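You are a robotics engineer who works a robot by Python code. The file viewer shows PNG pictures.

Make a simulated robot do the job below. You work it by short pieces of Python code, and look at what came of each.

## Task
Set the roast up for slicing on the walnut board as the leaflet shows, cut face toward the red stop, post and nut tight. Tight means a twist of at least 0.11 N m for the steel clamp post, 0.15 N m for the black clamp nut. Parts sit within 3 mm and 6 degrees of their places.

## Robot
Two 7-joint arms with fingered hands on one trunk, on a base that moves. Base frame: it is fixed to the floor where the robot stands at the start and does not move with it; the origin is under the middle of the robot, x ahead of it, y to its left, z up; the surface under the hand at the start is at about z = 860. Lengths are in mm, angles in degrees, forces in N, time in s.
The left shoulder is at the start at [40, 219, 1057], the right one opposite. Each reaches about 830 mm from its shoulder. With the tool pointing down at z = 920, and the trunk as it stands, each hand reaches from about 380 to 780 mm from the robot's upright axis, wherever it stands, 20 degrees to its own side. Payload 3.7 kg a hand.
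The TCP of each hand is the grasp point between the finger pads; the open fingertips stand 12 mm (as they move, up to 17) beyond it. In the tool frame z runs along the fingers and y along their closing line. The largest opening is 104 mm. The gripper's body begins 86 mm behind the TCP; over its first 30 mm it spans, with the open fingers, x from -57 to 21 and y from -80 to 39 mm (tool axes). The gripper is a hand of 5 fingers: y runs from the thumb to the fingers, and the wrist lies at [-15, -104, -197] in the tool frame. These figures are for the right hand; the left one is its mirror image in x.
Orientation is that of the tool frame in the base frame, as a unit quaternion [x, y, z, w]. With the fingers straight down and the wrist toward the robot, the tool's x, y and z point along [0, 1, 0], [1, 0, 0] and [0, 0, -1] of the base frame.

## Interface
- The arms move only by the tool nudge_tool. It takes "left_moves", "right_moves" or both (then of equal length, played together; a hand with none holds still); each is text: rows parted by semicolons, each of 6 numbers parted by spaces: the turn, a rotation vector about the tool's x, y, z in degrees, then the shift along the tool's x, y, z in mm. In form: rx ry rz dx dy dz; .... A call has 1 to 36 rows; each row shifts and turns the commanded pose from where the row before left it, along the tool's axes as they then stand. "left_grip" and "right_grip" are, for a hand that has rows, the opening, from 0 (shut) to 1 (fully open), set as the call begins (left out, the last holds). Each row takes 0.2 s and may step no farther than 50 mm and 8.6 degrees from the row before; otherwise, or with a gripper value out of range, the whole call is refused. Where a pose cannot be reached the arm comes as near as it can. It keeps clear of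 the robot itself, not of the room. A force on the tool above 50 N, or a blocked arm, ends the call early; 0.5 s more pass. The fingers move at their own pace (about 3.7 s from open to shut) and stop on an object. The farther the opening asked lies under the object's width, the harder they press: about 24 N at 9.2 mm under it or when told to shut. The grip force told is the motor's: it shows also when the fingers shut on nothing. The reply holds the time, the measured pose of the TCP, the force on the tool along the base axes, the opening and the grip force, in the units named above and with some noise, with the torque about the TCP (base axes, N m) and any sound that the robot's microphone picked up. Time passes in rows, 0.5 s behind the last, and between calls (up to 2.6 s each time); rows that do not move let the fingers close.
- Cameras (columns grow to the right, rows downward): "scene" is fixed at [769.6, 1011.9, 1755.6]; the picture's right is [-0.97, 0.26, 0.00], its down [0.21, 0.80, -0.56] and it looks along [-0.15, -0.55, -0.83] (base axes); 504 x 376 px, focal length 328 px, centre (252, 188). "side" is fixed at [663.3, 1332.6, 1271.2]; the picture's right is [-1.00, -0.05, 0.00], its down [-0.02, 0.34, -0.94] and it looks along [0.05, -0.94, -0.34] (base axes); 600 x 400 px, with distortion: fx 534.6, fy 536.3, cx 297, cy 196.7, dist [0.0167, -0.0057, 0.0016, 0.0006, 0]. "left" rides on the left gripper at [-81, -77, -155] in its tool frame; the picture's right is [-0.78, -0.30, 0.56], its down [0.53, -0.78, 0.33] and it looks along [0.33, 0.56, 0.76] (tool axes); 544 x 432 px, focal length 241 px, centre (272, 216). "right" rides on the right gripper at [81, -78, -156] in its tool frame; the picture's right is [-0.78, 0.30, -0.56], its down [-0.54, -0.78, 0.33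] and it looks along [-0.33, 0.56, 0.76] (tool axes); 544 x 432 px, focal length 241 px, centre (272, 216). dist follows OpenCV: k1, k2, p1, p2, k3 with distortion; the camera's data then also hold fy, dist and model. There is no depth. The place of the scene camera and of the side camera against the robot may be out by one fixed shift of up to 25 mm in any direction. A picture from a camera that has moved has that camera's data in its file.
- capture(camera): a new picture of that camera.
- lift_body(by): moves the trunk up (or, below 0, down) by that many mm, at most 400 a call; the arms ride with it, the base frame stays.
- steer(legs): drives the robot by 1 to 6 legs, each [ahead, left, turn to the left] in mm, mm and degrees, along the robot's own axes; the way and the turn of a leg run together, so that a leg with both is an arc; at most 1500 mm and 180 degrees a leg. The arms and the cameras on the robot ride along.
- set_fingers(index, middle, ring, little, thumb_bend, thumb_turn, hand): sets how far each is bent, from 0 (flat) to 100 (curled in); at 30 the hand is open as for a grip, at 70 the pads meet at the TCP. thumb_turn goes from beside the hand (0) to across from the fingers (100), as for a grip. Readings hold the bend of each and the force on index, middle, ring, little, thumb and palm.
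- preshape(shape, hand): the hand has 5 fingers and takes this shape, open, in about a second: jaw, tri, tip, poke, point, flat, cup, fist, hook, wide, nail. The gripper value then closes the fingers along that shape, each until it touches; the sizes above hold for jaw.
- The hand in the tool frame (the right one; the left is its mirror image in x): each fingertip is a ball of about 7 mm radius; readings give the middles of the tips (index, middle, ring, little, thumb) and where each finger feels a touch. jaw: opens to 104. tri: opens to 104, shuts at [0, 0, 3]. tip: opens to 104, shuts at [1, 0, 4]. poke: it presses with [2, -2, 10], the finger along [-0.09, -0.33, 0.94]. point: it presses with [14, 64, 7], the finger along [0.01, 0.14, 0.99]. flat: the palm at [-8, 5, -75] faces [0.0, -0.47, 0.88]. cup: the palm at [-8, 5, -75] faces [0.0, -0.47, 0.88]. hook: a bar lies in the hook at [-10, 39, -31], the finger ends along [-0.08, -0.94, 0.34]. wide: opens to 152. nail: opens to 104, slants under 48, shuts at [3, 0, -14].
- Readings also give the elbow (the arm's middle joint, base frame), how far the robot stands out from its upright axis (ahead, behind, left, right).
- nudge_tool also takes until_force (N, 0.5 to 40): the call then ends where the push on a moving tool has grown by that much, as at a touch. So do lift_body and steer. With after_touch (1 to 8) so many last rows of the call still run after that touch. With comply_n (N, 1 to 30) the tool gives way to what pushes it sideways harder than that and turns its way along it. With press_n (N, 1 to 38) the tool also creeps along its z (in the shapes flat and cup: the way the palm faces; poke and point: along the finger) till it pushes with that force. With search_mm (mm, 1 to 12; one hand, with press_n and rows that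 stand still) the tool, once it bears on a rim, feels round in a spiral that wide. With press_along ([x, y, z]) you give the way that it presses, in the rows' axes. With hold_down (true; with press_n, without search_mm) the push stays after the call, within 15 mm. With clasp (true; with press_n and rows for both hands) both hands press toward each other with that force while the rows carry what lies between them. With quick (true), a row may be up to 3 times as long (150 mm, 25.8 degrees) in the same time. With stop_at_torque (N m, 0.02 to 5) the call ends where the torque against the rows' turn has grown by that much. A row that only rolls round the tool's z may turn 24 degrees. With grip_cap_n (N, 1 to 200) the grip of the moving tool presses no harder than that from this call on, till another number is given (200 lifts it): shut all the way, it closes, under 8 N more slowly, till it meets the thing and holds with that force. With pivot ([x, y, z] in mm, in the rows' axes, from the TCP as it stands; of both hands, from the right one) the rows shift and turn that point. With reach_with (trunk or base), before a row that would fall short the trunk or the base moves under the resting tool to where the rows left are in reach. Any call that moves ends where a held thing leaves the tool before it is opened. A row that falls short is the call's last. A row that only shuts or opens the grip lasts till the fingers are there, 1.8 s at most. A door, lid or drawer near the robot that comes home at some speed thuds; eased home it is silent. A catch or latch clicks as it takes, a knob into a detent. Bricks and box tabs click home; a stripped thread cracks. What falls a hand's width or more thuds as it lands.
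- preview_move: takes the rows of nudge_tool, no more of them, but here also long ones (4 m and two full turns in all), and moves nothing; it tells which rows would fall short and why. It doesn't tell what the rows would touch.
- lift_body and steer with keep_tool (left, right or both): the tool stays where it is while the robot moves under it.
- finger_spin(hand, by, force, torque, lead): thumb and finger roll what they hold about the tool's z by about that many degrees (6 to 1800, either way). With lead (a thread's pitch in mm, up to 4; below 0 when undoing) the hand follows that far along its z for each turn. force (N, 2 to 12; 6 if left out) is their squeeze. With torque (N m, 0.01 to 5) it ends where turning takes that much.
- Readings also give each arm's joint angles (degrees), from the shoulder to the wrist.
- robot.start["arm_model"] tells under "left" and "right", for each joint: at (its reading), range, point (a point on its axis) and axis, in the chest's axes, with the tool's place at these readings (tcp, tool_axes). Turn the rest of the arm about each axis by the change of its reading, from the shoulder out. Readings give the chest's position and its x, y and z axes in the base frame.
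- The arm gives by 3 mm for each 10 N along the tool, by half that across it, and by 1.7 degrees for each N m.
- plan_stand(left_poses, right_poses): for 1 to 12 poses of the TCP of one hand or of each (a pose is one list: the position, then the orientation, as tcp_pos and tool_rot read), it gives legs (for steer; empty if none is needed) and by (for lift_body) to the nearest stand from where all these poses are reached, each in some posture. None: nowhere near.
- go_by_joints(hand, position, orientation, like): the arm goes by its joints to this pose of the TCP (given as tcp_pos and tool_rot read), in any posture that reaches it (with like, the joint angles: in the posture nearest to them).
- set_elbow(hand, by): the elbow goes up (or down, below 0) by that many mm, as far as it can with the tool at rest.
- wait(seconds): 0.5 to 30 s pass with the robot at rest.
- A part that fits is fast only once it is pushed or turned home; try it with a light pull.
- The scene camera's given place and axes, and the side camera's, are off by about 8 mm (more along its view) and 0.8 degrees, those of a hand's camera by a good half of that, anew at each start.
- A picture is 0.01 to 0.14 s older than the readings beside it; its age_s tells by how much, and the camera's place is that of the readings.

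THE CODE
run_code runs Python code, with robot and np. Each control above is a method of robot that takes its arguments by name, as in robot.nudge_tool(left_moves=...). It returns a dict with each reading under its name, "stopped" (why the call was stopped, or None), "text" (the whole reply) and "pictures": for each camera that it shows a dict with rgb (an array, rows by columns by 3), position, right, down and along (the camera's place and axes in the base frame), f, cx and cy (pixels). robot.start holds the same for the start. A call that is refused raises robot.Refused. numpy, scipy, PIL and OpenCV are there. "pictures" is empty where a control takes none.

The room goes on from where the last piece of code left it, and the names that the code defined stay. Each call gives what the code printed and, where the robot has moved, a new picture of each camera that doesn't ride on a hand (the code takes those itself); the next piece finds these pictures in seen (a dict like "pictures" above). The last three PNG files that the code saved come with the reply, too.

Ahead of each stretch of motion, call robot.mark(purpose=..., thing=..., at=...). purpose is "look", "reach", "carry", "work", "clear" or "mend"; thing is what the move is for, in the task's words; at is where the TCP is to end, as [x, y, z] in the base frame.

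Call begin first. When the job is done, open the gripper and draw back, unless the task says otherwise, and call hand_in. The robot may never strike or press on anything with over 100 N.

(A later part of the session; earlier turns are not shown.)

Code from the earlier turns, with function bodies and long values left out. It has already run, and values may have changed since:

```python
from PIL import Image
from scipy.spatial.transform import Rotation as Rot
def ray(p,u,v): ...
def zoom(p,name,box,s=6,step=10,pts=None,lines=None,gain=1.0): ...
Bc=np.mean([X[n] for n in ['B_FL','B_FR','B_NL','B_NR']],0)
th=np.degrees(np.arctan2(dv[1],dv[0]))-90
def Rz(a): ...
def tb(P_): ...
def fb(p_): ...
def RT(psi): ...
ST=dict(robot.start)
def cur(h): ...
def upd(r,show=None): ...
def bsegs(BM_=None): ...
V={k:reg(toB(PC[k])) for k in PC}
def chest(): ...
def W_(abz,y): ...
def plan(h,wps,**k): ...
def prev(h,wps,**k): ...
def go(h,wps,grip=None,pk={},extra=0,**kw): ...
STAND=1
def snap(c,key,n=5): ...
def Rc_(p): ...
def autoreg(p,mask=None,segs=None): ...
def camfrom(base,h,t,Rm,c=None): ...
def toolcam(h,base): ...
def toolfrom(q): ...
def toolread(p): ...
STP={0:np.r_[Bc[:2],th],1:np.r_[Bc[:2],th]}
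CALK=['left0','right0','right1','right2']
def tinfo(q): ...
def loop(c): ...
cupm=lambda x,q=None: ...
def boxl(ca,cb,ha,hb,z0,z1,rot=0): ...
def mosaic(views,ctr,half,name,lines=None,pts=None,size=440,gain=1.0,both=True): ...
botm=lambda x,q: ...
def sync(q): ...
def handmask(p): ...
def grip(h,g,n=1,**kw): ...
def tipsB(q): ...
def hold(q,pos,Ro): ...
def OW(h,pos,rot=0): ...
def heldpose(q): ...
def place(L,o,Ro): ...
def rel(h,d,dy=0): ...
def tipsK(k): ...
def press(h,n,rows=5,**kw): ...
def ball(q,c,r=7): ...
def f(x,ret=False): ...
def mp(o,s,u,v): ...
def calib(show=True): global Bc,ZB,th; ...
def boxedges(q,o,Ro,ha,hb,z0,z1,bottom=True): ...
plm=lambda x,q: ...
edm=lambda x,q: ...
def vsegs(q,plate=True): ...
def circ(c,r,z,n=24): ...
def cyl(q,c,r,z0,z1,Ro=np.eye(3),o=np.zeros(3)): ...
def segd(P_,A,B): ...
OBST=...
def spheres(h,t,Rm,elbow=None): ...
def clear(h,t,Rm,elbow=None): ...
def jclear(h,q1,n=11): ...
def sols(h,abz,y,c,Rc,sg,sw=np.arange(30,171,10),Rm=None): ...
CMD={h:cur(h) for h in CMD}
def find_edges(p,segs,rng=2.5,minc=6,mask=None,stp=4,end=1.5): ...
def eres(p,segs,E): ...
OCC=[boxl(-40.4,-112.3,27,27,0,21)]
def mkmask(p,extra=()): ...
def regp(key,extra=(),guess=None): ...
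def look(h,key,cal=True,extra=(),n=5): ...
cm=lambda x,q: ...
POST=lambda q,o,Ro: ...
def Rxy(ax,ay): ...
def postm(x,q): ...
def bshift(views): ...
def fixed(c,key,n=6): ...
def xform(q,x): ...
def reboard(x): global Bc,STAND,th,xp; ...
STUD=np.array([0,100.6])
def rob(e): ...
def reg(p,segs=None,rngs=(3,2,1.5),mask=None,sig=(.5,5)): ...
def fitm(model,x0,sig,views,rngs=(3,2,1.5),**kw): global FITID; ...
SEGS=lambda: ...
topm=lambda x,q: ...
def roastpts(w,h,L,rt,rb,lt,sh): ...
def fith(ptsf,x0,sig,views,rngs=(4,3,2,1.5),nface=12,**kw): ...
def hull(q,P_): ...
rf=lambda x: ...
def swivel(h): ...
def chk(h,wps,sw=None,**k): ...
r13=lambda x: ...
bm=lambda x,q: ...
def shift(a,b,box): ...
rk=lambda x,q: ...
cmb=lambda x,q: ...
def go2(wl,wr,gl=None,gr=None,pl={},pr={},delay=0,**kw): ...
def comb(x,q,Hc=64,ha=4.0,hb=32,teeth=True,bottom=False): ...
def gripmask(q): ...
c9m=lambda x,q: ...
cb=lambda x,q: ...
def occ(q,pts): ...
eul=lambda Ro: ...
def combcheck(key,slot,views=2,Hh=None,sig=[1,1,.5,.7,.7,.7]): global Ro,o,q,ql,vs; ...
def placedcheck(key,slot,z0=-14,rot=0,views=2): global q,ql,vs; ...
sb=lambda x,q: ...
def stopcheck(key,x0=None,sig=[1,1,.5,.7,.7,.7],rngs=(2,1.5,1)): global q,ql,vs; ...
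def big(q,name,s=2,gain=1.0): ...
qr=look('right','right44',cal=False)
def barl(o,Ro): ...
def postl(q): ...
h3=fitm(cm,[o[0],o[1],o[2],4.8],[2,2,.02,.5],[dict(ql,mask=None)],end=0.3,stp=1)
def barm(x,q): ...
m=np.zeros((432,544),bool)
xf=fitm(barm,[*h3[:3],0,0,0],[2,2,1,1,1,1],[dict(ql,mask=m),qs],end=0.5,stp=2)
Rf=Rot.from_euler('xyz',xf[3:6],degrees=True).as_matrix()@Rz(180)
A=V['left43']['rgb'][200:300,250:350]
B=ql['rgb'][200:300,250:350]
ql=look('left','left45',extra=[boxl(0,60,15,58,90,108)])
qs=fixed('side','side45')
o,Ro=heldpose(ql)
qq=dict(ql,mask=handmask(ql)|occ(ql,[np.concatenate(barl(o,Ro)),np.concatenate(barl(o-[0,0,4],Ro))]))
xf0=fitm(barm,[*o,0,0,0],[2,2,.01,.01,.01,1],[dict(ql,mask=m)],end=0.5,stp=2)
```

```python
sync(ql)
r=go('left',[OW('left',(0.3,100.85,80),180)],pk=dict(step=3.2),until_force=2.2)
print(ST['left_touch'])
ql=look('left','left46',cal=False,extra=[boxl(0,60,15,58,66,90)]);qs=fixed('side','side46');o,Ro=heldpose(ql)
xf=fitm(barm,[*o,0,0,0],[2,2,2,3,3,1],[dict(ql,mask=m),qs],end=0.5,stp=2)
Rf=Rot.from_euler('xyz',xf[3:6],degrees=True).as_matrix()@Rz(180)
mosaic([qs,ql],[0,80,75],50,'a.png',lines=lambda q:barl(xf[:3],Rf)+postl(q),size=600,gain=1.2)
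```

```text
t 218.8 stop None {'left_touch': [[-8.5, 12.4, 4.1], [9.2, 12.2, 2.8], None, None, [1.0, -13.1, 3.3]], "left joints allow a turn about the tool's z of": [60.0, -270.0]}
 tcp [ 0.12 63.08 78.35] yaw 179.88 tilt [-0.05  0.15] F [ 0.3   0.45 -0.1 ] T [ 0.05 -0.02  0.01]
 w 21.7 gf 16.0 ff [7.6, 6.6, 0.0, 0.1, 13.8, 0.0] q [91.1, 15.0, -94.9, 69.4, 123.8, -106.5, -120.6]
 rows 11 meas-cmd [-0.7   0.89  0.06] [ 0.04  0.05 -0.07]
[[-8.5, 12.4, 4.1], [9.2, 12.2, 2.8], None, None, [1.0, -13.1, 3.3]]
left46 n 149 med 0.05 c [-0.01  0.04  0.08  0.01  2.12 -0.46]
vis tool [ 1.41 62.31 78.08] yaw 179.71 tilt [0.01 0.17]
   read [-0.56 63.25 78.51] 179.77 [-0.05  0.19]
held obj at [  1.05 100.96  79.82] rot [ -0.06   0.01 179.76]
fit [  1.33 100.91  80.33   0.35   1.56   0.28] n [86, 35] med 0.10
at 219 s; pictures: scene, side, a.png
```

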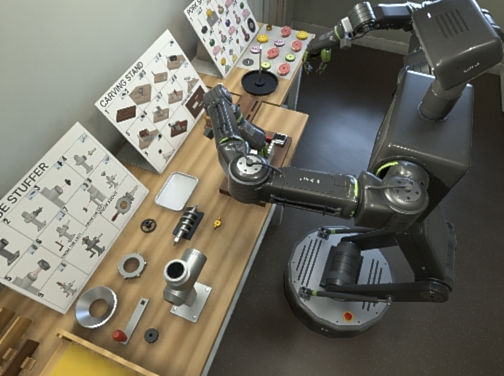

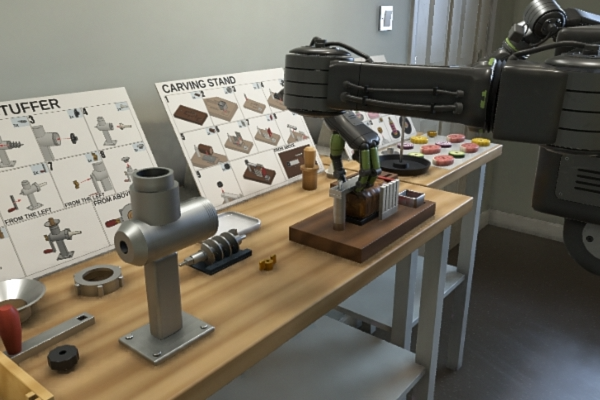

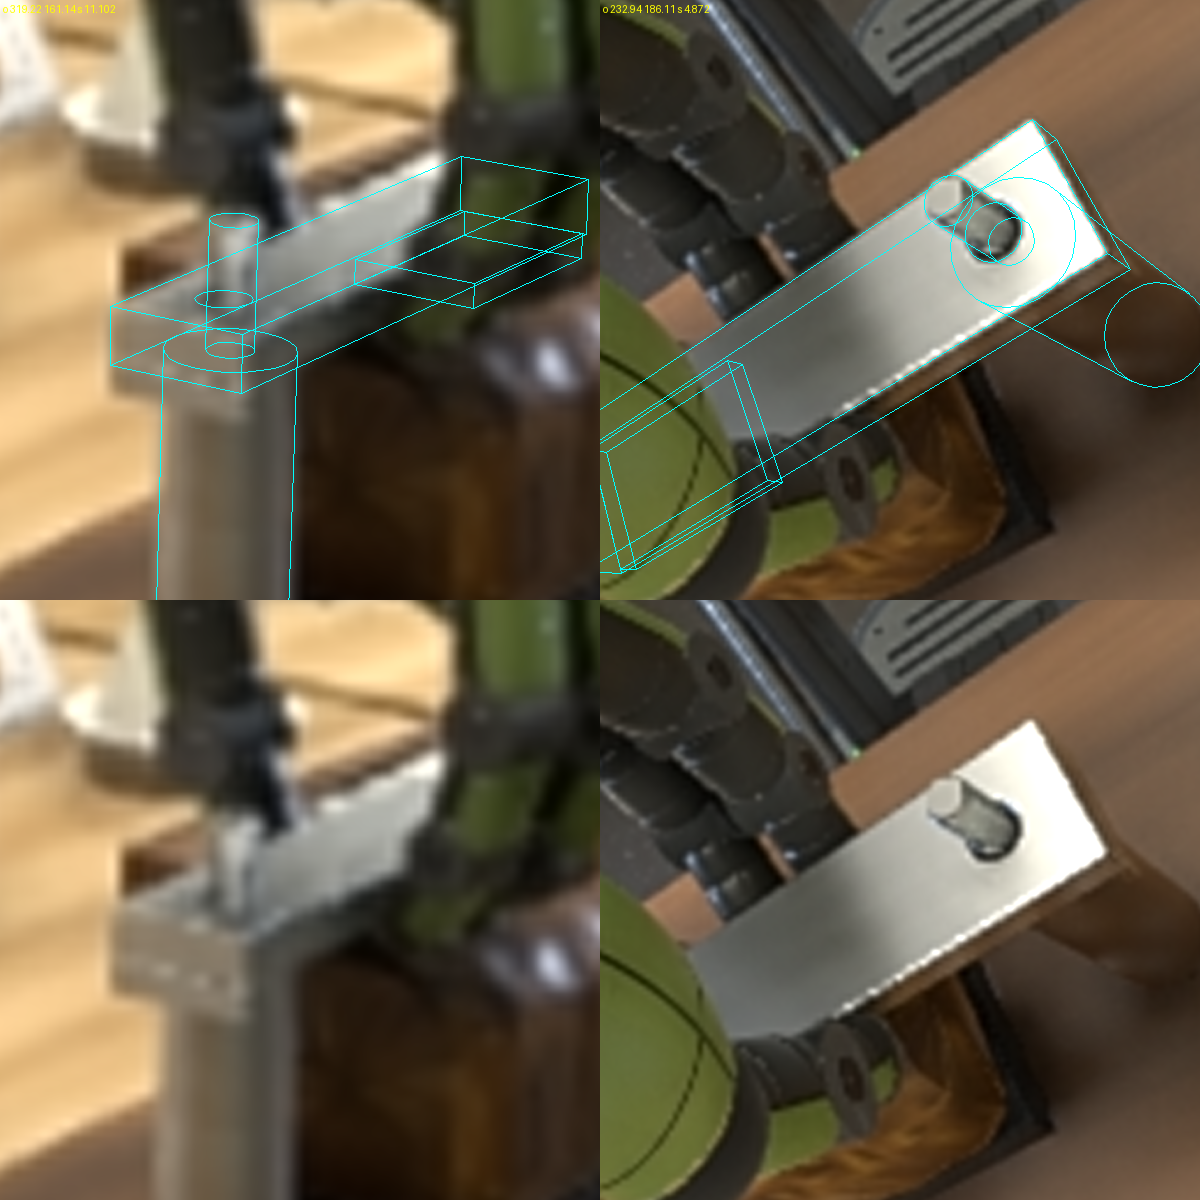

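```python
r=go('left',[rel('left',(-0.5,0,-2.0))],pk=dict(step=0.8),until_force=2,extra=3)
print(ST['left_touch'])
ql=look('left','left47',cal=False,extra=[boxl(0,60,15,58,66,90)]);qs=fixed('side','side47');o,Ro=heldpose(ql)
def barm(x,q):
    Ro=Rot.from_euler('xyz',x[3:6],degrees=True).as_matrix()@Rz(180)
    S=list(boxedges(q,x[:3]+Ro@[0,40.5,0],Ro,12.85,54.5,-8,0,bottom=False))
    return np.array(S)
def barl(o,Ro):
    L=boxl(0,40.5,12.85,54.5,-8,0)+boxl(0,77,12,18,-14,-8)+[circ((0,0),4.8,0)]
    return [np.array(l)@Ro.T+o for l in L]
xf=fitm(barm,[*o,0,0,0],[2,2,2,3,3,1],[dict(ql,mask=m),qs],end=0.5,stp=2)
Rf=Rot.from_euler('xyz',xf[3:6],degrees=True).as_matrix()@Rz(180)
mosaic([qs,ql],[0,80,75],50,'a.png',lines=lambda q:barl(xf[:3],Rf)+postl(q),size=600,gain=1.2)
```

```text
t 220.2 stop stopped in row 4 (left hand): the force on the tool changed by as much as was asked; the commanded pose now lies on the row's line, as far along as the tool got {'left_touch': [[-8.3, 12.0, 3.1], [9.4, 12.5, 2.2], None, None, [0.7, -13.9, 2.4]], "left joints allow a turn about the tool's z of": [60.0, -270.0], 'stopped in row 4 (left hand)': "the force on the tool changed by as much as was asked; the commanded pose now lies on the row's line, as far along as the tool got"}
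 tcp [ 0.21 62.78 78.25] yaw 179.88 tilt [-0.05  0.15] F [-1.42  0.47  0.7 ] T [-0.   -0.01 -0.01]
 w 21.5 gf 15.4 ff [8.2, 6.8, 0.0, 0.1, 14.1, 0.1] q [91.1, 15.0, -94.8, 69.4, 123.7, -106.5, -120.6]
 rows 7 meas-cmd [-0.11  0.58  1.96] [ 0.04  0.05 -0.07]
[[-8.3, 12.0, 3.1], [9.4, 12.5, 2.2], None, None, [0.7, -13.9, 2.4]]
left47 n 148 med 0.06 c [-0.02  0.04  0.07  0.03  2.14 -0.42]
vis tool [ 1.46 62.03 77.9 ] yaw 179.72 tilt [0.03 0.18]
   read [-0.54 63.   78.39] 179.78 [-0.03  0.19]
held obj at [  1.08 100.69  79.65] rot [ -0.06   0.03 179.78]
fit [  1.29 100.65  80.22   0.64   1.68   0.37] n [77, 33] med 0.09
at 220 s; pictures: scene, side, a.png
```

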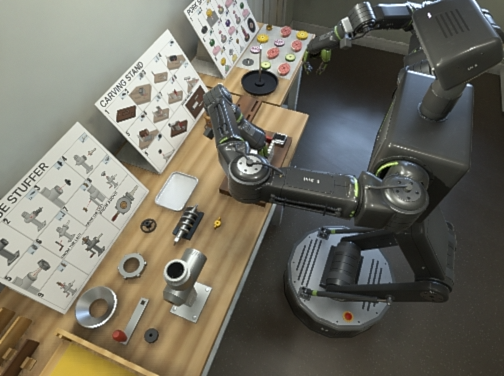

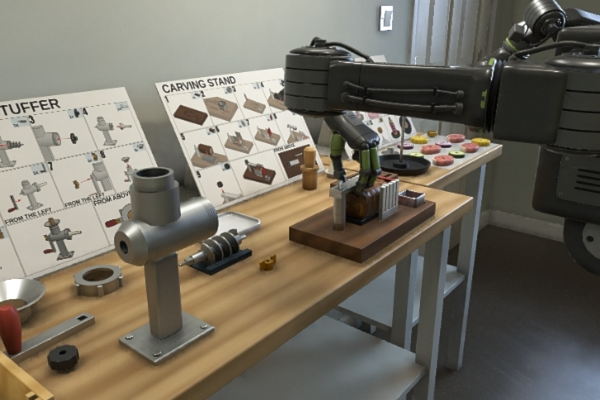

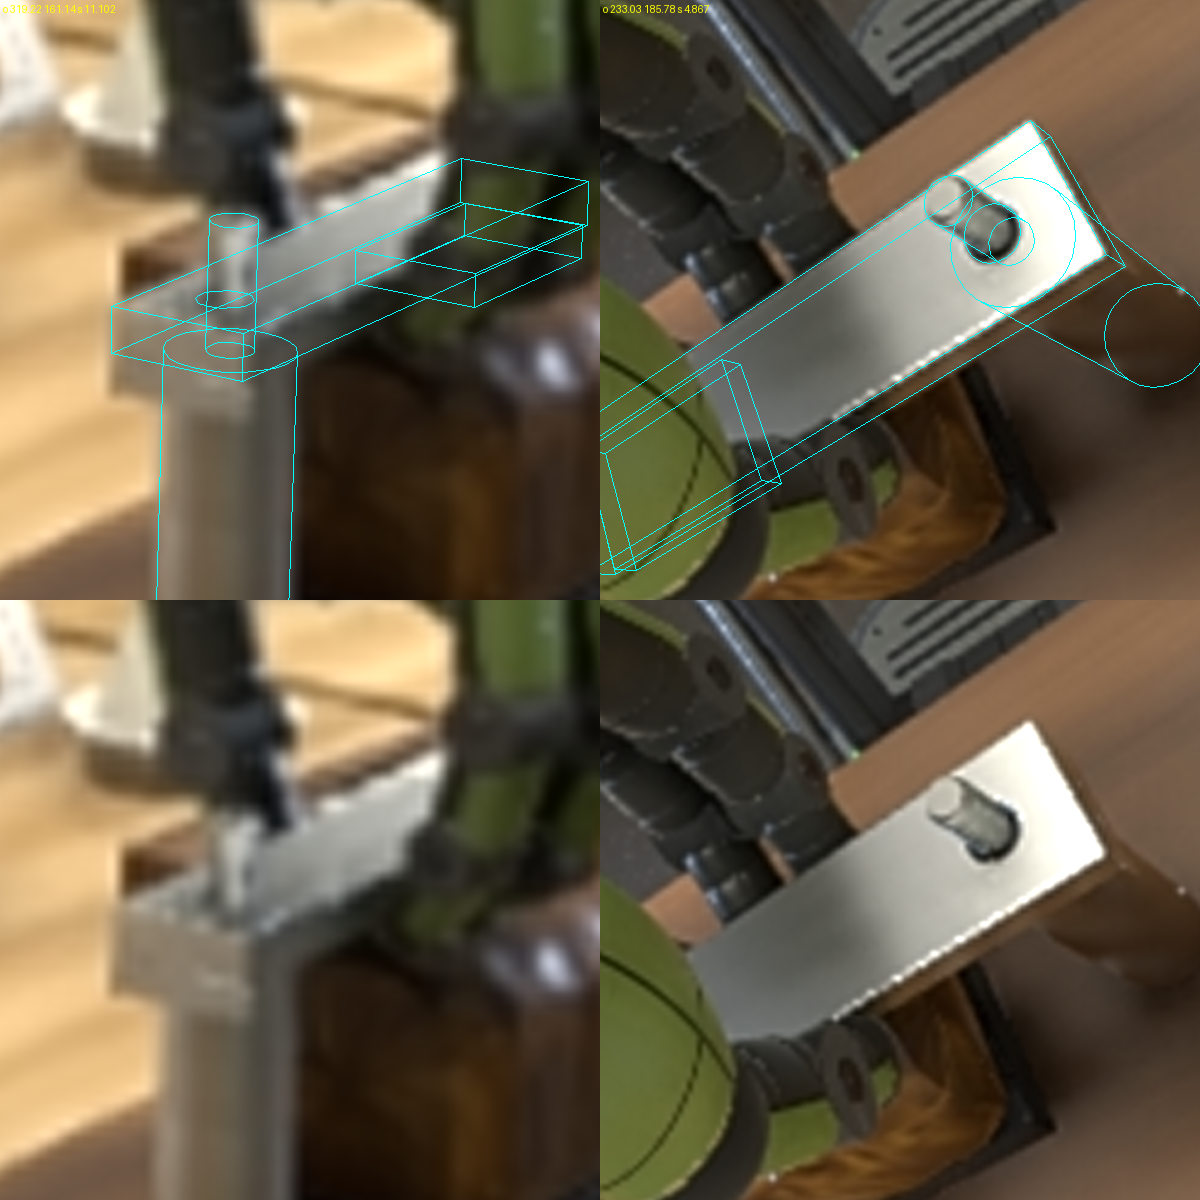

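```python
OBST['barrel']=([12,440,120],[12,535,120],36);OBST['hopper']=([9,496,130],[9,496,185],32);OBST['col']=([9,496,-30],[9,496,130],25);OBST['crank']=([122,643,-20],[122,643,32],14)
c,Rc=chest();print(tb(c))
NUT=np.array([61.7,612.2,-9.9])
for da,db,dr in[(0,150,0),(0,200,0),(0,250,0),(0,300,0)]:
    c2=c+Rz(th)@[da,db,0];R2=Rz(dr)@Rc
    print('shift',da,db,dr)
    for y in(-30,-45,-60,-75,-90):
        S=sols('left',NUT+[0,0,-3],y,c2,R2,-1)
        print('  nut yaw',y,[(int(s_),clear('left',NUT+[0,0,-3],RT(y),tb(e))) for s_,q1,e in S if s_ in(70,90,110)],[int(s[0]) for s in S][:1],[int(s[0]) for s in S][-1:],[np.round(s[1]) for s in S if s[0]==90])
    print('  post',[(y,[int(s[0]) for s in sols('left',(0,100.6,98),y,c2,R2,-1)][::100],[int(s[0]) for s in sols('left',(0,100.6,98),y,c2,R2,-1)][-1:]) for y in range(90,-241,-30)])
```

```text
[-435.29    5.62  289.75]
shift 0 150 0
  nut yaw -30 [(70, ('crank', 4, -14)), (90, ('crank', 4, -14)), (110, ('crank', 4, -14))] [30] [110] [array([ 43.,  76., -51.,  81., 103., -49., -36.])]
  nut yaw -45 [(70, ('crank', 4, 0)), (90, ('crank', 4, 0)), (110, ('crank', 4, 0))] [30] [120] [array([ 53.,  73., -61.,  72., 114., -57., -59.])]
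  nut yaw -60 [(70, ('crank', 6, 10)), (90, ('crank', 6, 10)), (110, ('crank', 6, 10))] [30] [120] [array([ 61.,  69., -69.,  62., 120., -68., -77.])]
  nut yaw -75 [(70, ('crank', 6, 13)), (90, ('crank', 6, 13)), (110, ('crank', 6, 13))] [30] [120] [array([ 68.,  63., -74.,  51., 123., -80., -93.])]
  nut yaw -90 [(70, ('crank', 6, 17)), (90, ('crank', 6, 17)), (110, ('crank', 6, 17))] [40] [120] [array([  72.,   55.,  -78.,   38.,  122.,  -92., -109.])]
  post [(90, [120], [130]), (60, [110], [150]), (30, [100], [160]), (0, [70], [170]), (-30, [30], [160]), (-60, [30], [150]), (-90, [30], [130]), (-120, [30], [120]), (-150, [60], [120]), (-180, [90], [130]), (-210, [130], [140]), (-240, [], [])]
shift 0 200 0
  nut yaw -30 [(70, ('crank', 4, -14)), (90, ('crank', 4, -14)), (110, ('crank', 4, -14))] [30] [110] [array([ 45.,  76., -55.,  90.,  94., -46., -24.])]
  nut yaw -45 [(70, ('crank', 4, 0)), (90, ('crank', 4, 0)), (110, ('crank', 4, 0))] [30] [120] [array([ 53.,  74., -62.,  82., 108., -53., -48.])]
  nut yaw -60 [(70, ('crank', 6, 10)), (90, ('crank', 6, 10)), (110, ('crank', 6, 10))] [30] [120] [array([ 60.,  70., -69.,  73., 117., -63., -68.])]
  nut yaw -75 [(70, ('crank', 6, 13)), (90, ('crank', 6, 13)), (110, ('crank', 6, 13))] [30] [120] [array([ 66.,  65., -74.,  64., 121., -74., -84.])]
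  nut yaw -90 [(70, ('crank', 6, 17)), (90, ('crank', 6, 17)), (110, ('crank', 6, 17))] [40] [120] [array([ 70.,  59., -78.,  54., 122., -85., -99.])]
  post [(90, [], []), (60, [110], [120]), (30, [100], [140]), (0, [70], [160]), (-30, [30], [160]), (-60, [30], [150]), (-90, [30], [130]), (-120, [30], [120]), (-150, [50], [120]), (-180, [100], [120]), (-210, [], []), (-240, [], [])]
shift 0 250 0
  nut yaw -30 [(70, ('crank', 4, -14)), (90, ('crank', 4, -14)), (110, ('crank', 4, -14))] [30] [110] [array([ 50.,  74., -62.,  97.,  85., -44., -11.])]
  nut yaw -45 [(70, ('crank', 4, 0)), (90, ('crank', 4, 0)), (110, ('crank', 4, 0))] [30] [110] [array([ 55.,  72., -66.,  90., 102., -49., -37.])]
  nut yaw -60 [(70, ('crank', 6, 10)), (90, ('crank', 6, 10)), (110, ('crank', 6, 10))] [30] [120] [array([ 61.,  69., -71.,  82., 113., -58., -58.])]
  nut yaw -75 [(70, ('crank', 6, 13)), (90, ('crank', 6, 13)), (110, ('crank', 6, 13))] [30] [120] [array([ 66.,  65., -75.,  73., 119., -68., -76.])]
  nut yaw -90 [(70, ('crank', 6, 17)), (90, ('crank', 6, 17)), (110, ('crank', 6, 17))] [30] [120] [array([ 70.,  59., -79.,  64., 121., -79., -91.])]
  post [(90, [], []), (60, [], []), (30, [90], [120]), (0, [60], [150]), (-30, [30], [160]), (-60, [30], [160]), (-90, [30], [130]), (-120, [30], [120]), (-150, [50], [120]), (-180, [], []), (-210, [], []), (-240, [], [])]
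shift 0 300 0
  nut yaw -30 [(70, ('crank', 4, -14)), (90, ('crank', 4, -14)), (110, ('crank', 4, -14))] [30] [110] [array([ 57.,  71., -70., 102.,  76., -44.,   3.])]
  nut yaw -45 [(70, ('crank', 4, 0)), (90, ('crank', 4, 0)), (110, ('crank', 4, 0))] [30] [120] [array([ 60.,  70., -72.,  96.,  94., -46., -25.])]
  nut yaw -60 [(70, ('crank', 6, 10)), (90, ('crank', 6, 10)), (110, ('crank', 6, 10))] [30] [120] [array([ 64.,  67., -75.,  88., 108., -53., -49.])]
  nut yaw -75 [(70, ('crank', 6, 13)), (90, ('crank', 6, 13)), (110, ('crank', 6, 13))] [30] [120] [array([ 68.,  63., -78.,  80., 116., -63., -68.])]
  nut yaw -90 [(70, ('crank', 6, 17)), (90, ('crank', 6, 17)), (110, ('crank', 6, 17))] [30] [120] [array([ 71.,  58., -80.,  72., 120., -73., -83.])]
  post [(90, [], []), (60, [], []), (30, [], []), (0, [60], [120]), (-30, [40], [150]), (-60, [30], [160]), (-90, [30], [130]), (-120, [40], [120]), (-150, [], []), (-180, [], []), (-210, [], []), (-240, [], [])]
at 220 s; pictures: none, as the robot has not moved
```

```python
qc=fixed('scene','scene47',n=10);qs=fixed('side','side47',n=10)
L=lambda q:list(cyl(q,NUT[:2],17.5,NUT[2]-13.5,NUT[2]))+list(cyl(q,(122,643),13,-22,42))
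zoom(qs,'a.png',(0,260,150,400),s=7,lines=L(qs),gain=1.3)
zoom(qc,'b.png',(40,260,220,376),s=7,lines=L(qc),gain=1.2)
```

```text
at 220 s; pictures: a.png, b.png
```

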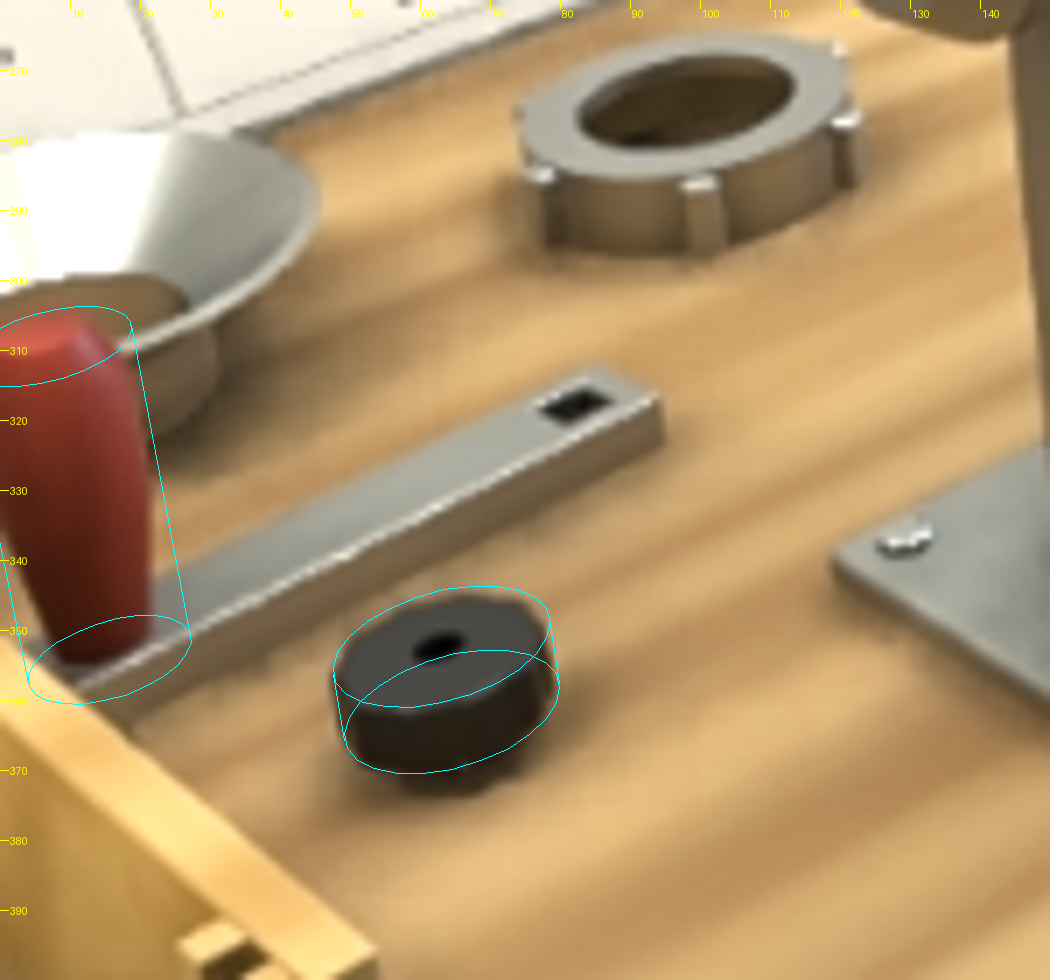

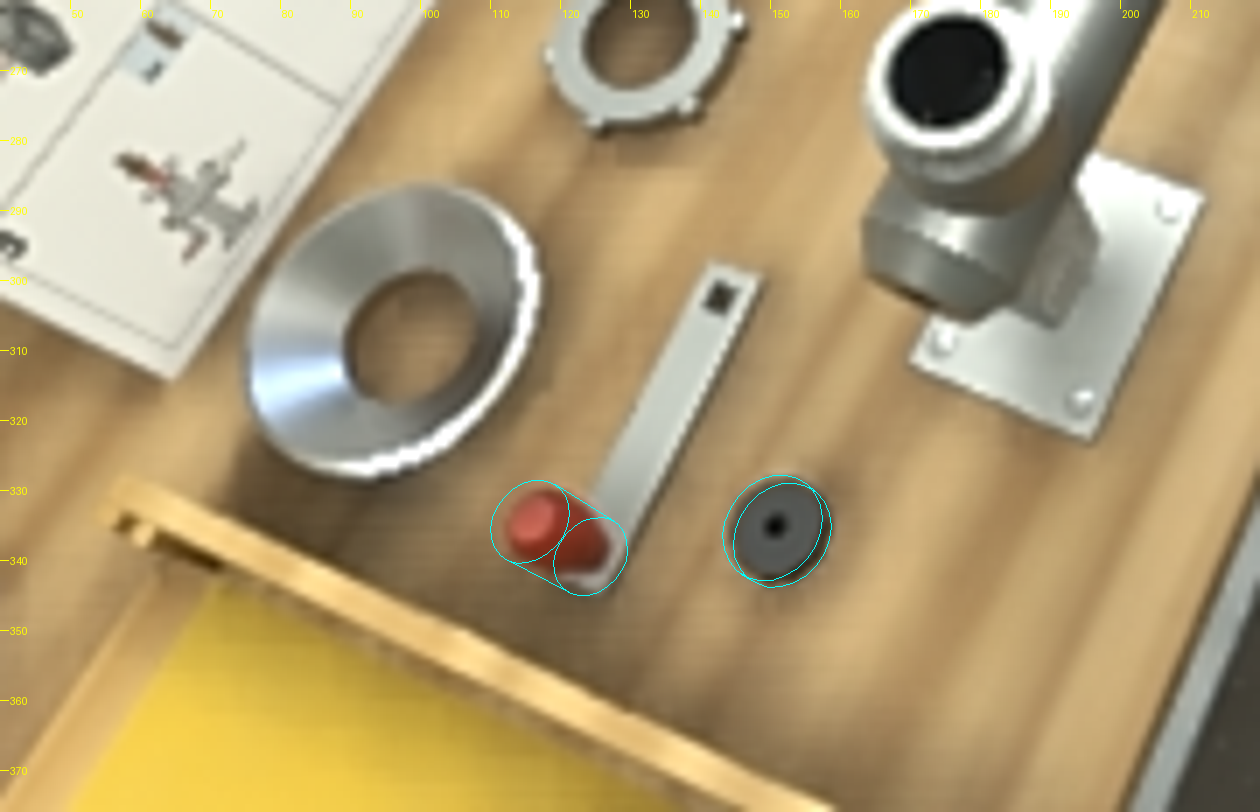

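```python
o1,d1=ray(qc,59,328.5);_,d2=ray(qc,159,375.5);n=np.cross(d1,d2)
for u,v in[(0,352),(54,396)]:
    o2,d=ray(qs,u,v);print(o2+d*((o1-o2)@n)/(d@n))
# hand silhouette seen from the side in tool coordinates, for reference
t,Rm=toolfrom(V['left41']);print(t)
zoom(V['side41'],'a.png',(230,140,380,310),s=6,gain=1.8,lines=[[t+Rm@[x,y,z] for x,y in[(-24,-50),(58,-50),(58,60),(-24,60),(-24,-50)]] for z in(-55,)])
# clearance with simple boxes
for y in(-45,-60,-75,-90,-105,-120):
    Rm=RT(y);t=NUT+[0,0,-3]
    k=Rm.T@(np.array([122,643,42])-t);hp=Rm.T@(np.array([9,496,202])-t);br=Rm.T@(np.array([12,545,120])-t)
    print(y,'knob top in tool',np.round(k),'hopper',np.round(hp),'barrel rear',np.round(br),'cam',np.round(t+Rm@[-81,-77,-155]),'wrist',np.round(t+Rm@[15,-104,-197]))
```

```text
[ 60.59 680.75  29.47]
[-55.09 681.39  30.23]
[-43.83 289.61  13.61]
-45 knob top in tool [ 64.  21. -55.] hopper [-119.   45. -215.] barrel rear [ -83.   12. -133.] cam [-50. 609. 142.] wrist [ -1. 696. 184.]
-60 knob top in tool [ 68.   3. -55.] hopper [-104.   74. -215.] barrel rear [ -77.   33. -133.] cam [-47. 638. 142.] wrist [ 23. 710. 184.]
-75 knob top in tool [ 66. -14. -55.] hopper [ -81.   99. -215.] barrel rear [ -65.   52. -133.] cam [-36. 666. 142.] wrist [ 49. 717. 184.]
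-90 knob top in tool [ 60. -31. -55.] hopper [ -53.  116. -215.] barrel rear [ -50.   67. -133.] cam [-19. 689. 142.] wrist [ 77. 716. 184.]
-105 knob top in tool [ 50. -45. -55.] hopper [ -21.  126. -215.] barrel rear [ -31.   78. -133.] cam [  3. 708. 142.] wrist [103. 709. 184.]
-120 knob top in tool [ 37. -57. -55.] hopper [  12.  127. -215.] barrel rear [  -9.   83. -133.] cam [ 30. 719. 142.] wrist [127. 695. 184.]
at 220 s; pictures: a.png
```

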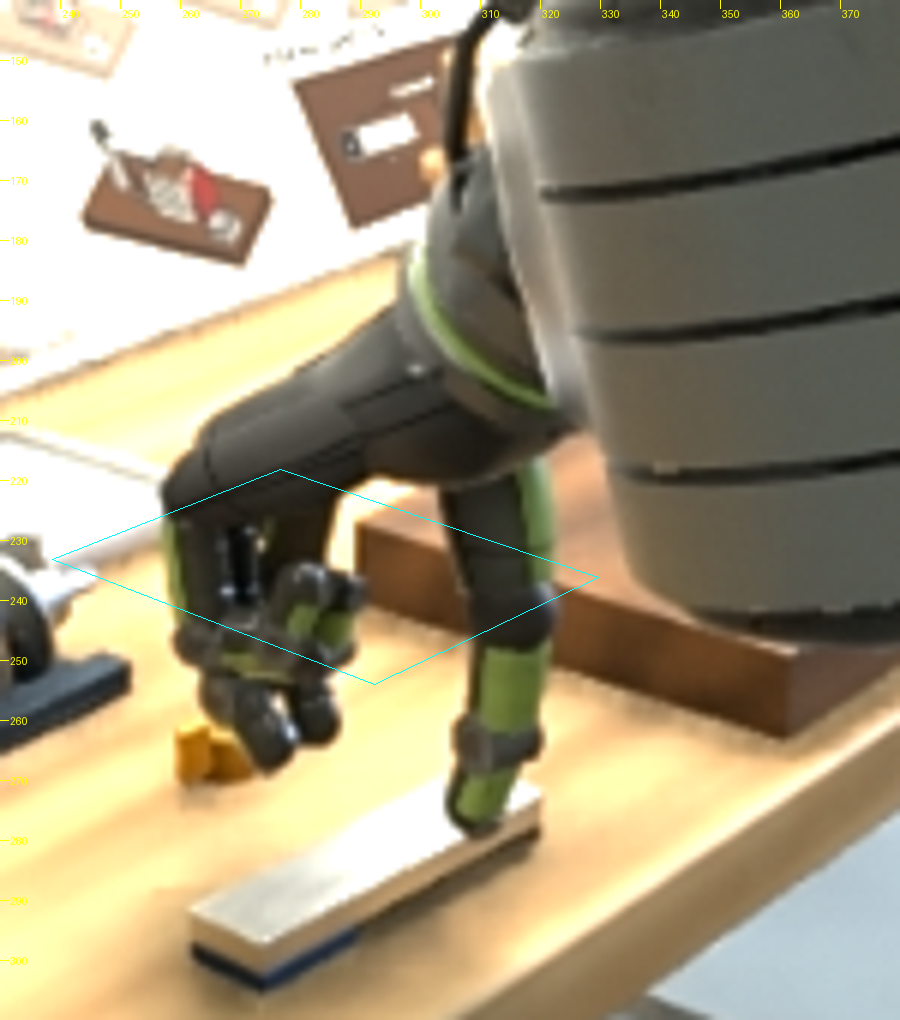

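```python
OBST['box']=([-80,686,22],[240,686,22],8)
robot.mark(purpose='clear',thing='clamp bar',at=list(fb((1,62,130))))
r=grip('left',42/104,1)
print(ST.get('left_touch'))
ql=look('left','left48',cal=False,extra=[boxl(0,60,15,58,66,90)]);qs=fixed('side','side48')
m2=m.copy();m2[268:,:303]=True
xf=fitm(barm,[0.5,100.6,80,0,0,0],[2,2,2,3,3,2],[dict(ql,mask=m2),qs],end=0.5,stp=2)
Rf=Rot.from_euler('xyz',xf[3:6],degrees=True).as_matrix()@Rz(180)
mosaic([qs,ql],[0,70,75],55,'a.png',lines=lambda q:barl(xf[:3],Rf)+postl(q),size=600,gain=1.2)
c,Rc=chest()
for da,db,dr in[(0,180,0),(20,160,0),(20,180,0),(30,160,0)]:
    c2=c+Rz(th)@[da,db,0];R2=Rz(dr)@Rc
    S=sols('left',NUT+[0,0,-3],-100,c2,R2,-1)
    print('shift',da,db,[int(s[0]) for s in S],[np.round(s[1]) for s in S if s[0]==90])
    print('  post',[(y,[int(s[0]) for s in sols('left',(0,100.6,98),y,c2,R2,-1)][::100],[int(s[0]) for s in sols('left',(0,100.6,98),y,c2,R2,-1)][-1:]) for y in range(30,-211,-30)])
```

```text
t 221.7 stop None {'left_mean force': [-0.2, 0.21, 0.79], 'right_mean force': [-0.07, 0.08, -0.11], "left joints allow a turn about the tool's z of": [60.0, -270.0]}
 tcp [ 0.01 63.25 77.95] yaw 179.72 tilt [-0.05  0.15] F [-0.87  0.73  1.2 ] T [ 0.02 -0.02 -0.01]
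 w 43.0 gf 0.0 ff [0.0, 0.1, 0.0, 0.1, 0.1, 0.0] q [91.1, 15.1, -94.8, 69.6, 123.7, -106.4, -120.6]
 tips [[-8.3, 28.2, 4.0], [9.2, 28.2, 2.5], [24.8, -7.9, -56.6], [36.4, -9.1, -63.2], [-0.1, -29.4, 2.9]]
[[-8.3, 12.0, 3.1], [9.4, 12.5, 2.2], None, None, [0.7, -13.9, 2.4]]
left48 n 149 med 0.05 c [-0.05  0.02  0.02 -0.    2.07 -0.42]
vis tool [ 1.27 62.47 77.65] yaw 179.70 tilt [0.02 0.17]
   read [-0.75 63.5  78.1 ] 179.69 [-0.04  0.18]
fit [  1.33 100.57  80.36  -0.94   0.68   1.09] n [76, 38] med 0.11
shift 0 180 [50, 60, 70, 80, 90, 100, 110, 120, 130] [array([  73.,   53.,  -80.,   41.,  121.,  -94., -113.])]
  post [(30, [100], [150]), (0, [70], [160]), (-30, [30], [160]), (-60, [30], [150]), (-90, [30], [130]), (-120, [30], [120]), (-150, [50], [120]), (-180, [100], [130]), (-210, [], [])]
shift 20 160 [50, 60, 70, 80, 90, 100, 110, 120, 130] [array([  71.,   58.,  -78.,   44.,  120.,  -95., -114.])]
  post [(30, [100], [160]), (0, [80], [170]), (-30, [40], [160]), (-60, [30], [150]), (-90, [30], [130]), (-120, [30], [120]), (-150, [50], [120]), (-180, [90], [130]), (-210, [120], [140])]
shift 20 180 [50, 60, 70, 80, 90, 100, 110, 120, 130] [array([  71.,   59.,  -78.,   51.,  120.,  -92., -109.])]
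  post [(30, [100], [150]), (0, [80], [160]), (-30, [30], [160]), (-60, [30], [150]), (-90, [30], [130]), (-120, [30], [120]), (-150, [50], [120]), (-180, [90], [130]), (-210, [], [])]
shift 30 160 [50, 60, 70, 80, 90, 100, 110, 120, 130] [array([  70.,   60.,  -76.,   49.,  120.,  -94., -112.])]
  post [(30, [100], [160]), (0, [80], [170]), (-30, [40], [160]), (-60, [30], [150]), (-90, [30], [130]), (-120, [30], [120]), (-150, [50], [120]), (-180, [80], [130]), (-210, [120], [140])]
at 222 s; pictures: scene, side, a.png
```

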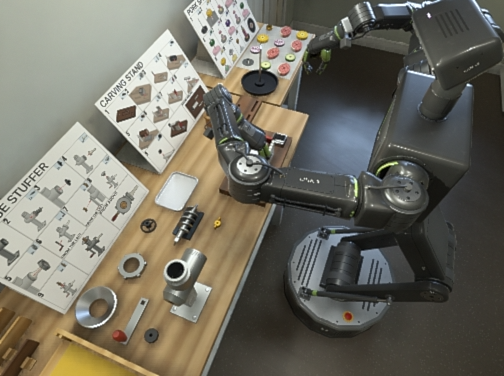

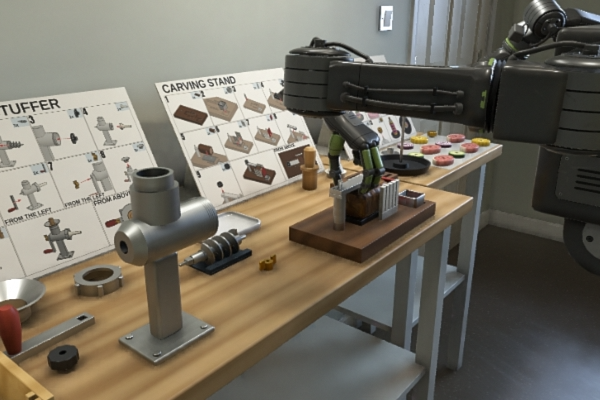

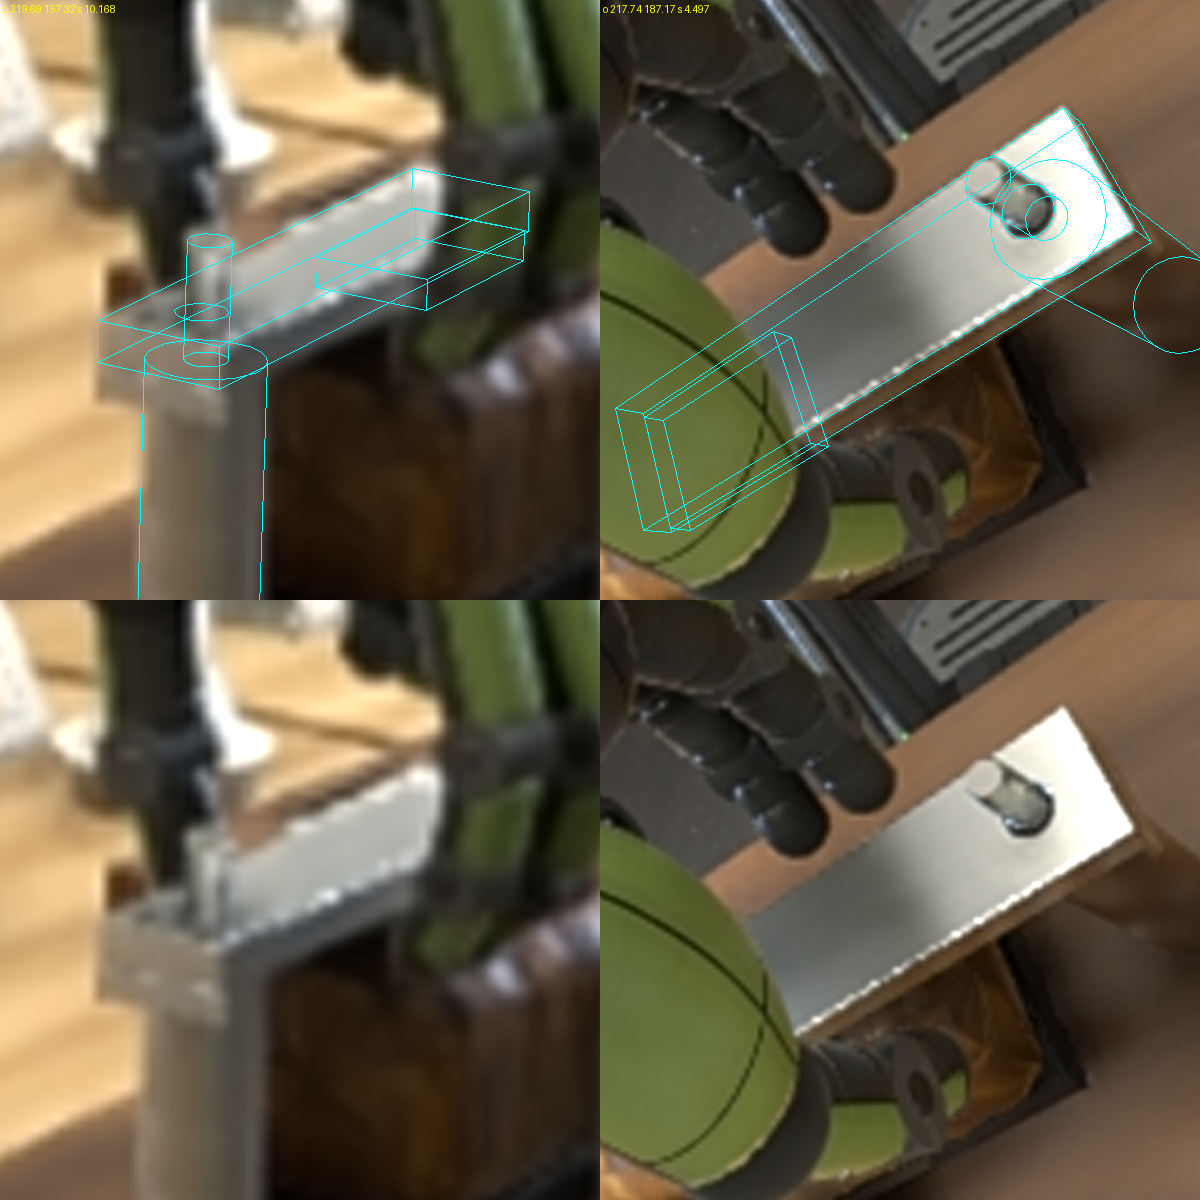

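```python
OCC.append(boxl(0,60,15,57,64,82))
OBST['bar']=([0,10,74],[0,112,74],12)
sync(ql)
wps=[rel('left',(0,0,50)),W_((5,385,250),-100)]
chk('left',wps);r=prev('left',wps)
assert 'every row' in r['text']
robot.mark(purpose='reach',thing='black clamp nut',at=list(fb(NUT+[0,0,-3])))
r=go('left',wps,pk=dict(blend=14))
ql=look('left','left49');qs=fixed('side','side49');qc=fixed('scene','scene49')
xf=fitm(barm,[0.5,100.6,80,0,0,1],[2,2,2,3,3,2],[dict(ql,mask=handmask(ql)),qs,qc],end=0.5,stp=2)
Rf=Rot.from_euler('xyz',xf[3:6],degrees=True).as_matrix()@Rz(180)
mosaic([qs,ql,qc],[0,50,65],80,'a.png',lines=lambda q:barl(xf[:3],Rf),size=500,gain=1.2)
big(ql,'c.png');print(tb(ST['left_elbow']),tb(ST['right_elbow']),ST['robot x, y, heading'],ST['stands out'])
```

```text
sw 95 [('bar', 0, 27), ('bar', 0, 43), ('post', 0, 49), ('post', 0, 55), ('post', 2, 63), ('post', 2, 74), ('post', 2, 91), ('post', 2, 113), ('barrel', 1, 110), ('barrel', 1, 91), ('barrel', 1, 78), ('hopper', 1, 62), ('hopper', 1, 48), ('hopper', 1, 44)] elbow end [-246.19  492.66  373.73]
every row is in reach
t 225.5 stop None {"left joints allow a turn about the tool's z of": [40.0, -240.0]}
 tcp [  1.   386.12 247.25] yaw -100.08 tilt [ 0.1  -0.45] F [ 0.37  0.87 -0.8 ] T [-0.01 -0.03 -0.02]
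 w 43.2 gf 0.0 ff [0.1, 0.0, 0.0, 0.0, 0.0, 0.0] q [114.0, 65.5, -95.4, 70.5, 133.3, -106.5, -80.7]
 rows 14 meas-cmd [-4.    1.12 -2.75] [-0.45 -0.1  -0.08]
left49 n 17 med 0.03 c [ 0.04 -0.04 -0.01 -0.4  -0.42 -0.02]
vis tool [  0.6  385.45 248.11] yaw -100.00 tilt [ 0.08 -0.59]
   read [  0.59 386.05 247.62] -100.00 [ 0.08 -0.53]
fit [  0.3  101.14  80.1   -0.07  -3.94   0.19] n [37, 39, 32] med 0.20
[-243.22  501.53  348.45] [-394.61 -531.17  297.95] [209.0, 586.3, -36.3] [504.0, 334.0, 564.0, 602.0]
at 226 s; pictures: scene, side, a.png, c.png
```

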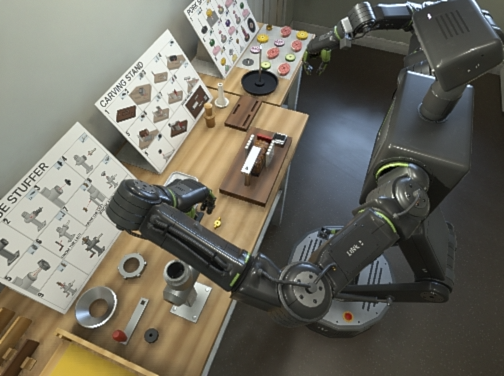

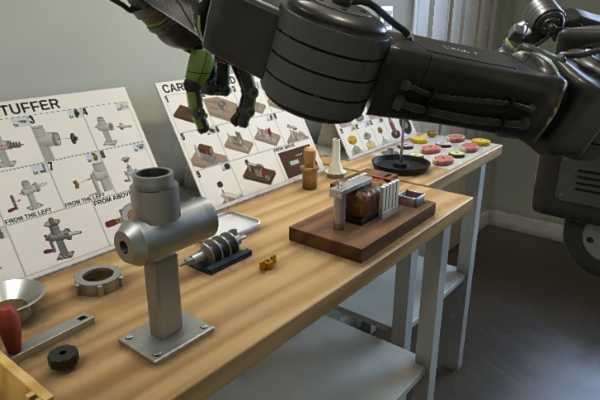

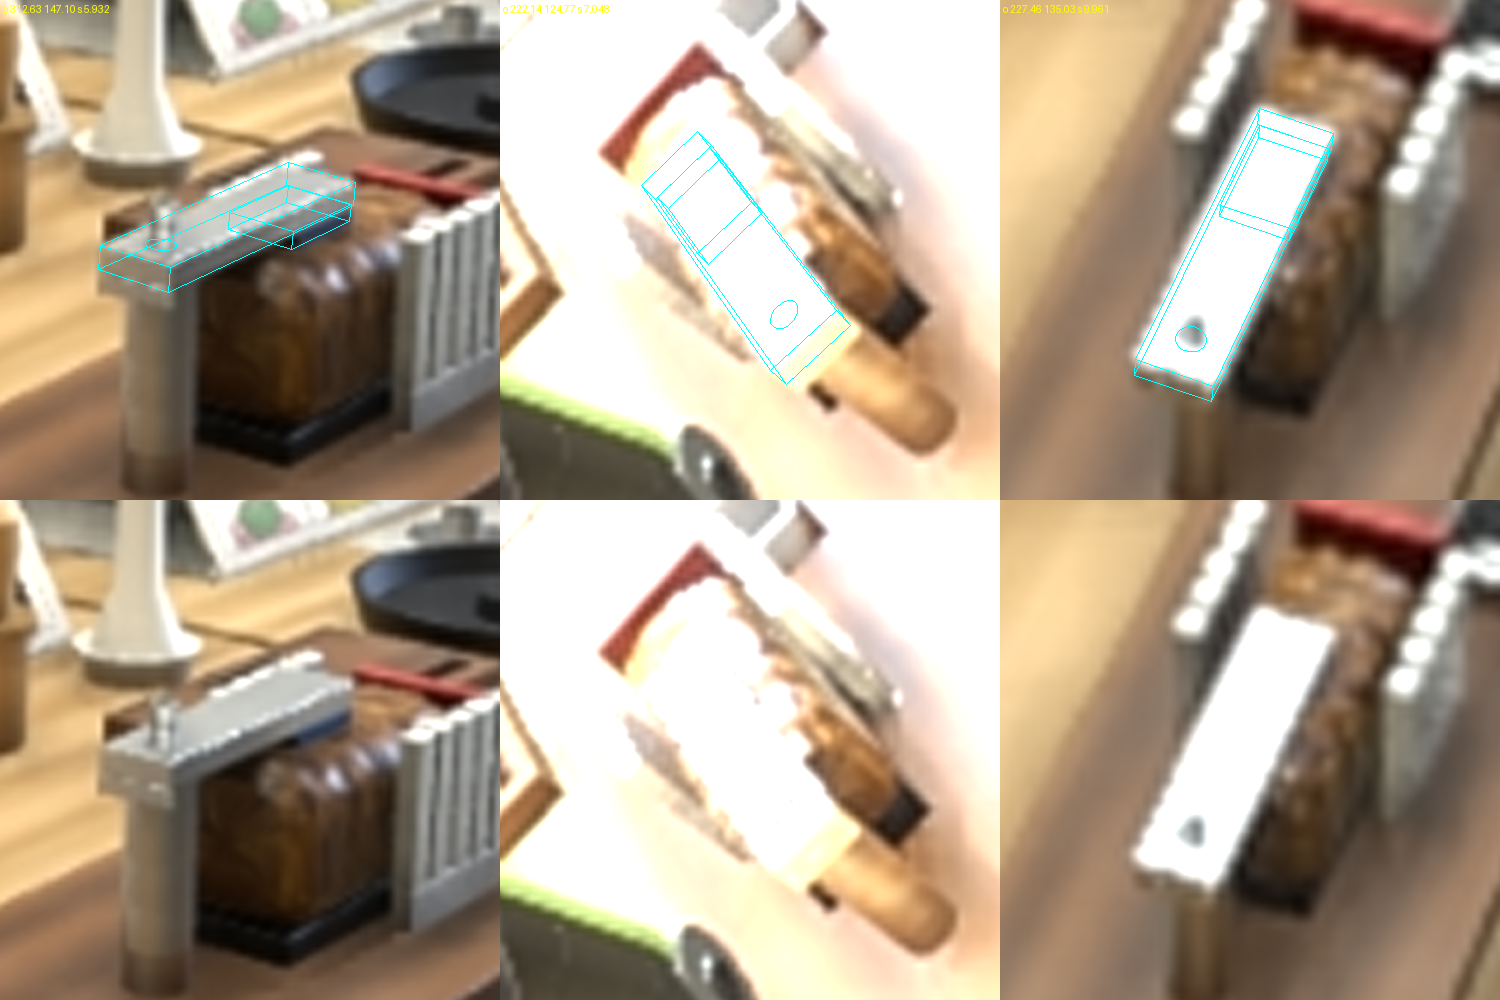

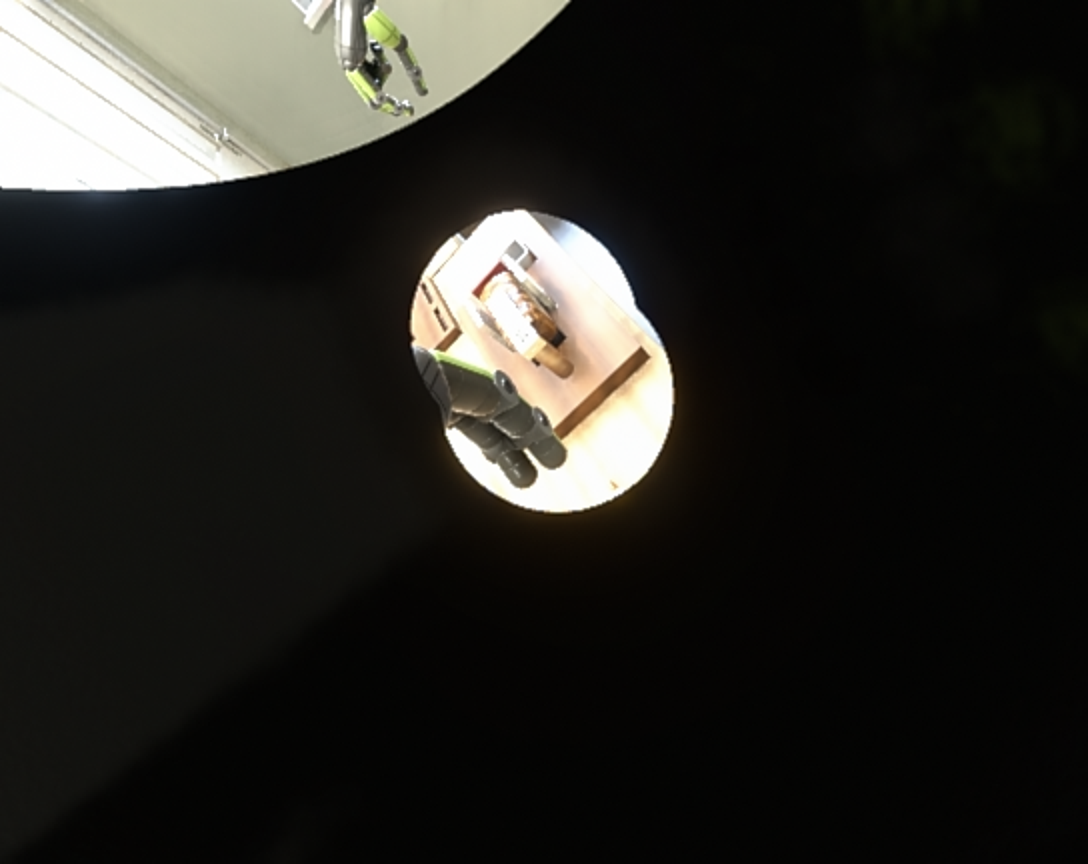

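```python
CALK.remove('left49')
r=upd(robot.steer(legs=[[12,185,0]]),'left');upd(r,'right');print(ST['robot x, y, heading'],tb(chest()[0]))
STAND+=1;STP[STAND]=np.r_[Bc[:2],th]
for h in('left','right'): CMD[h]=cur(h)
qr=look('right','right50',cal=False);qs=fixed('side','side50');qc=fixed('scene','scene50')
zoom(qr,'a.png',(0,0,544,432),s=2,step=50,lines=bsegs())
print(bshift([qs,qc]))
```

```text
t 227.6 stop None {}
 tcp [ 19.89 567.9  246.65] yaw -99.61 tilt [ 0.05 -0.22] F [0.66 0.09 0.1 ] T [-0.01  0.02  0.01]
 w 43.2 gf 0.0 ff [0.0, 0.0, 0.1, 0.1, 0.1, 0.0] q [114.1, 65.4, -95.4, 70.5, 132.9, -106.3, -80.3]
t 227.6 stop None {}
 tcp [ -71.44 -130.1   173.25] yaw -0.12 tilt [ 0.35 -0.31] F [-0.55 -0.26 -0.7 ] T [ 0.02 -0.01  0.03]
 w 13.6 gf 0.1 ff [0.1, 0.0, 0.1, 0.0, 0.0, 0.1] q [138.6, 89.8, -117.6, 139.4, -102.0, 78.7, -130.7]
[325.1, 727.9, -36.9] [-418.99  191.32  289.95]
right50 n 127 med 0.08 c [-0.1   0.07  0.2  -0.02  1.18 -0.28]
vis tool [ -72.74 -130.52  173.23] yaw -0.45 tilt [ 0.35 -0.25]
   read [ -71.39 -129.74  173.41] -0.21 [ 0.32 -0.27]
fit [-0.08  0.07  0.02] n [86, 70] med 0.13
[-0.08  0.07  0.02]
at 228 s; pictures: scene, side, a.png
```

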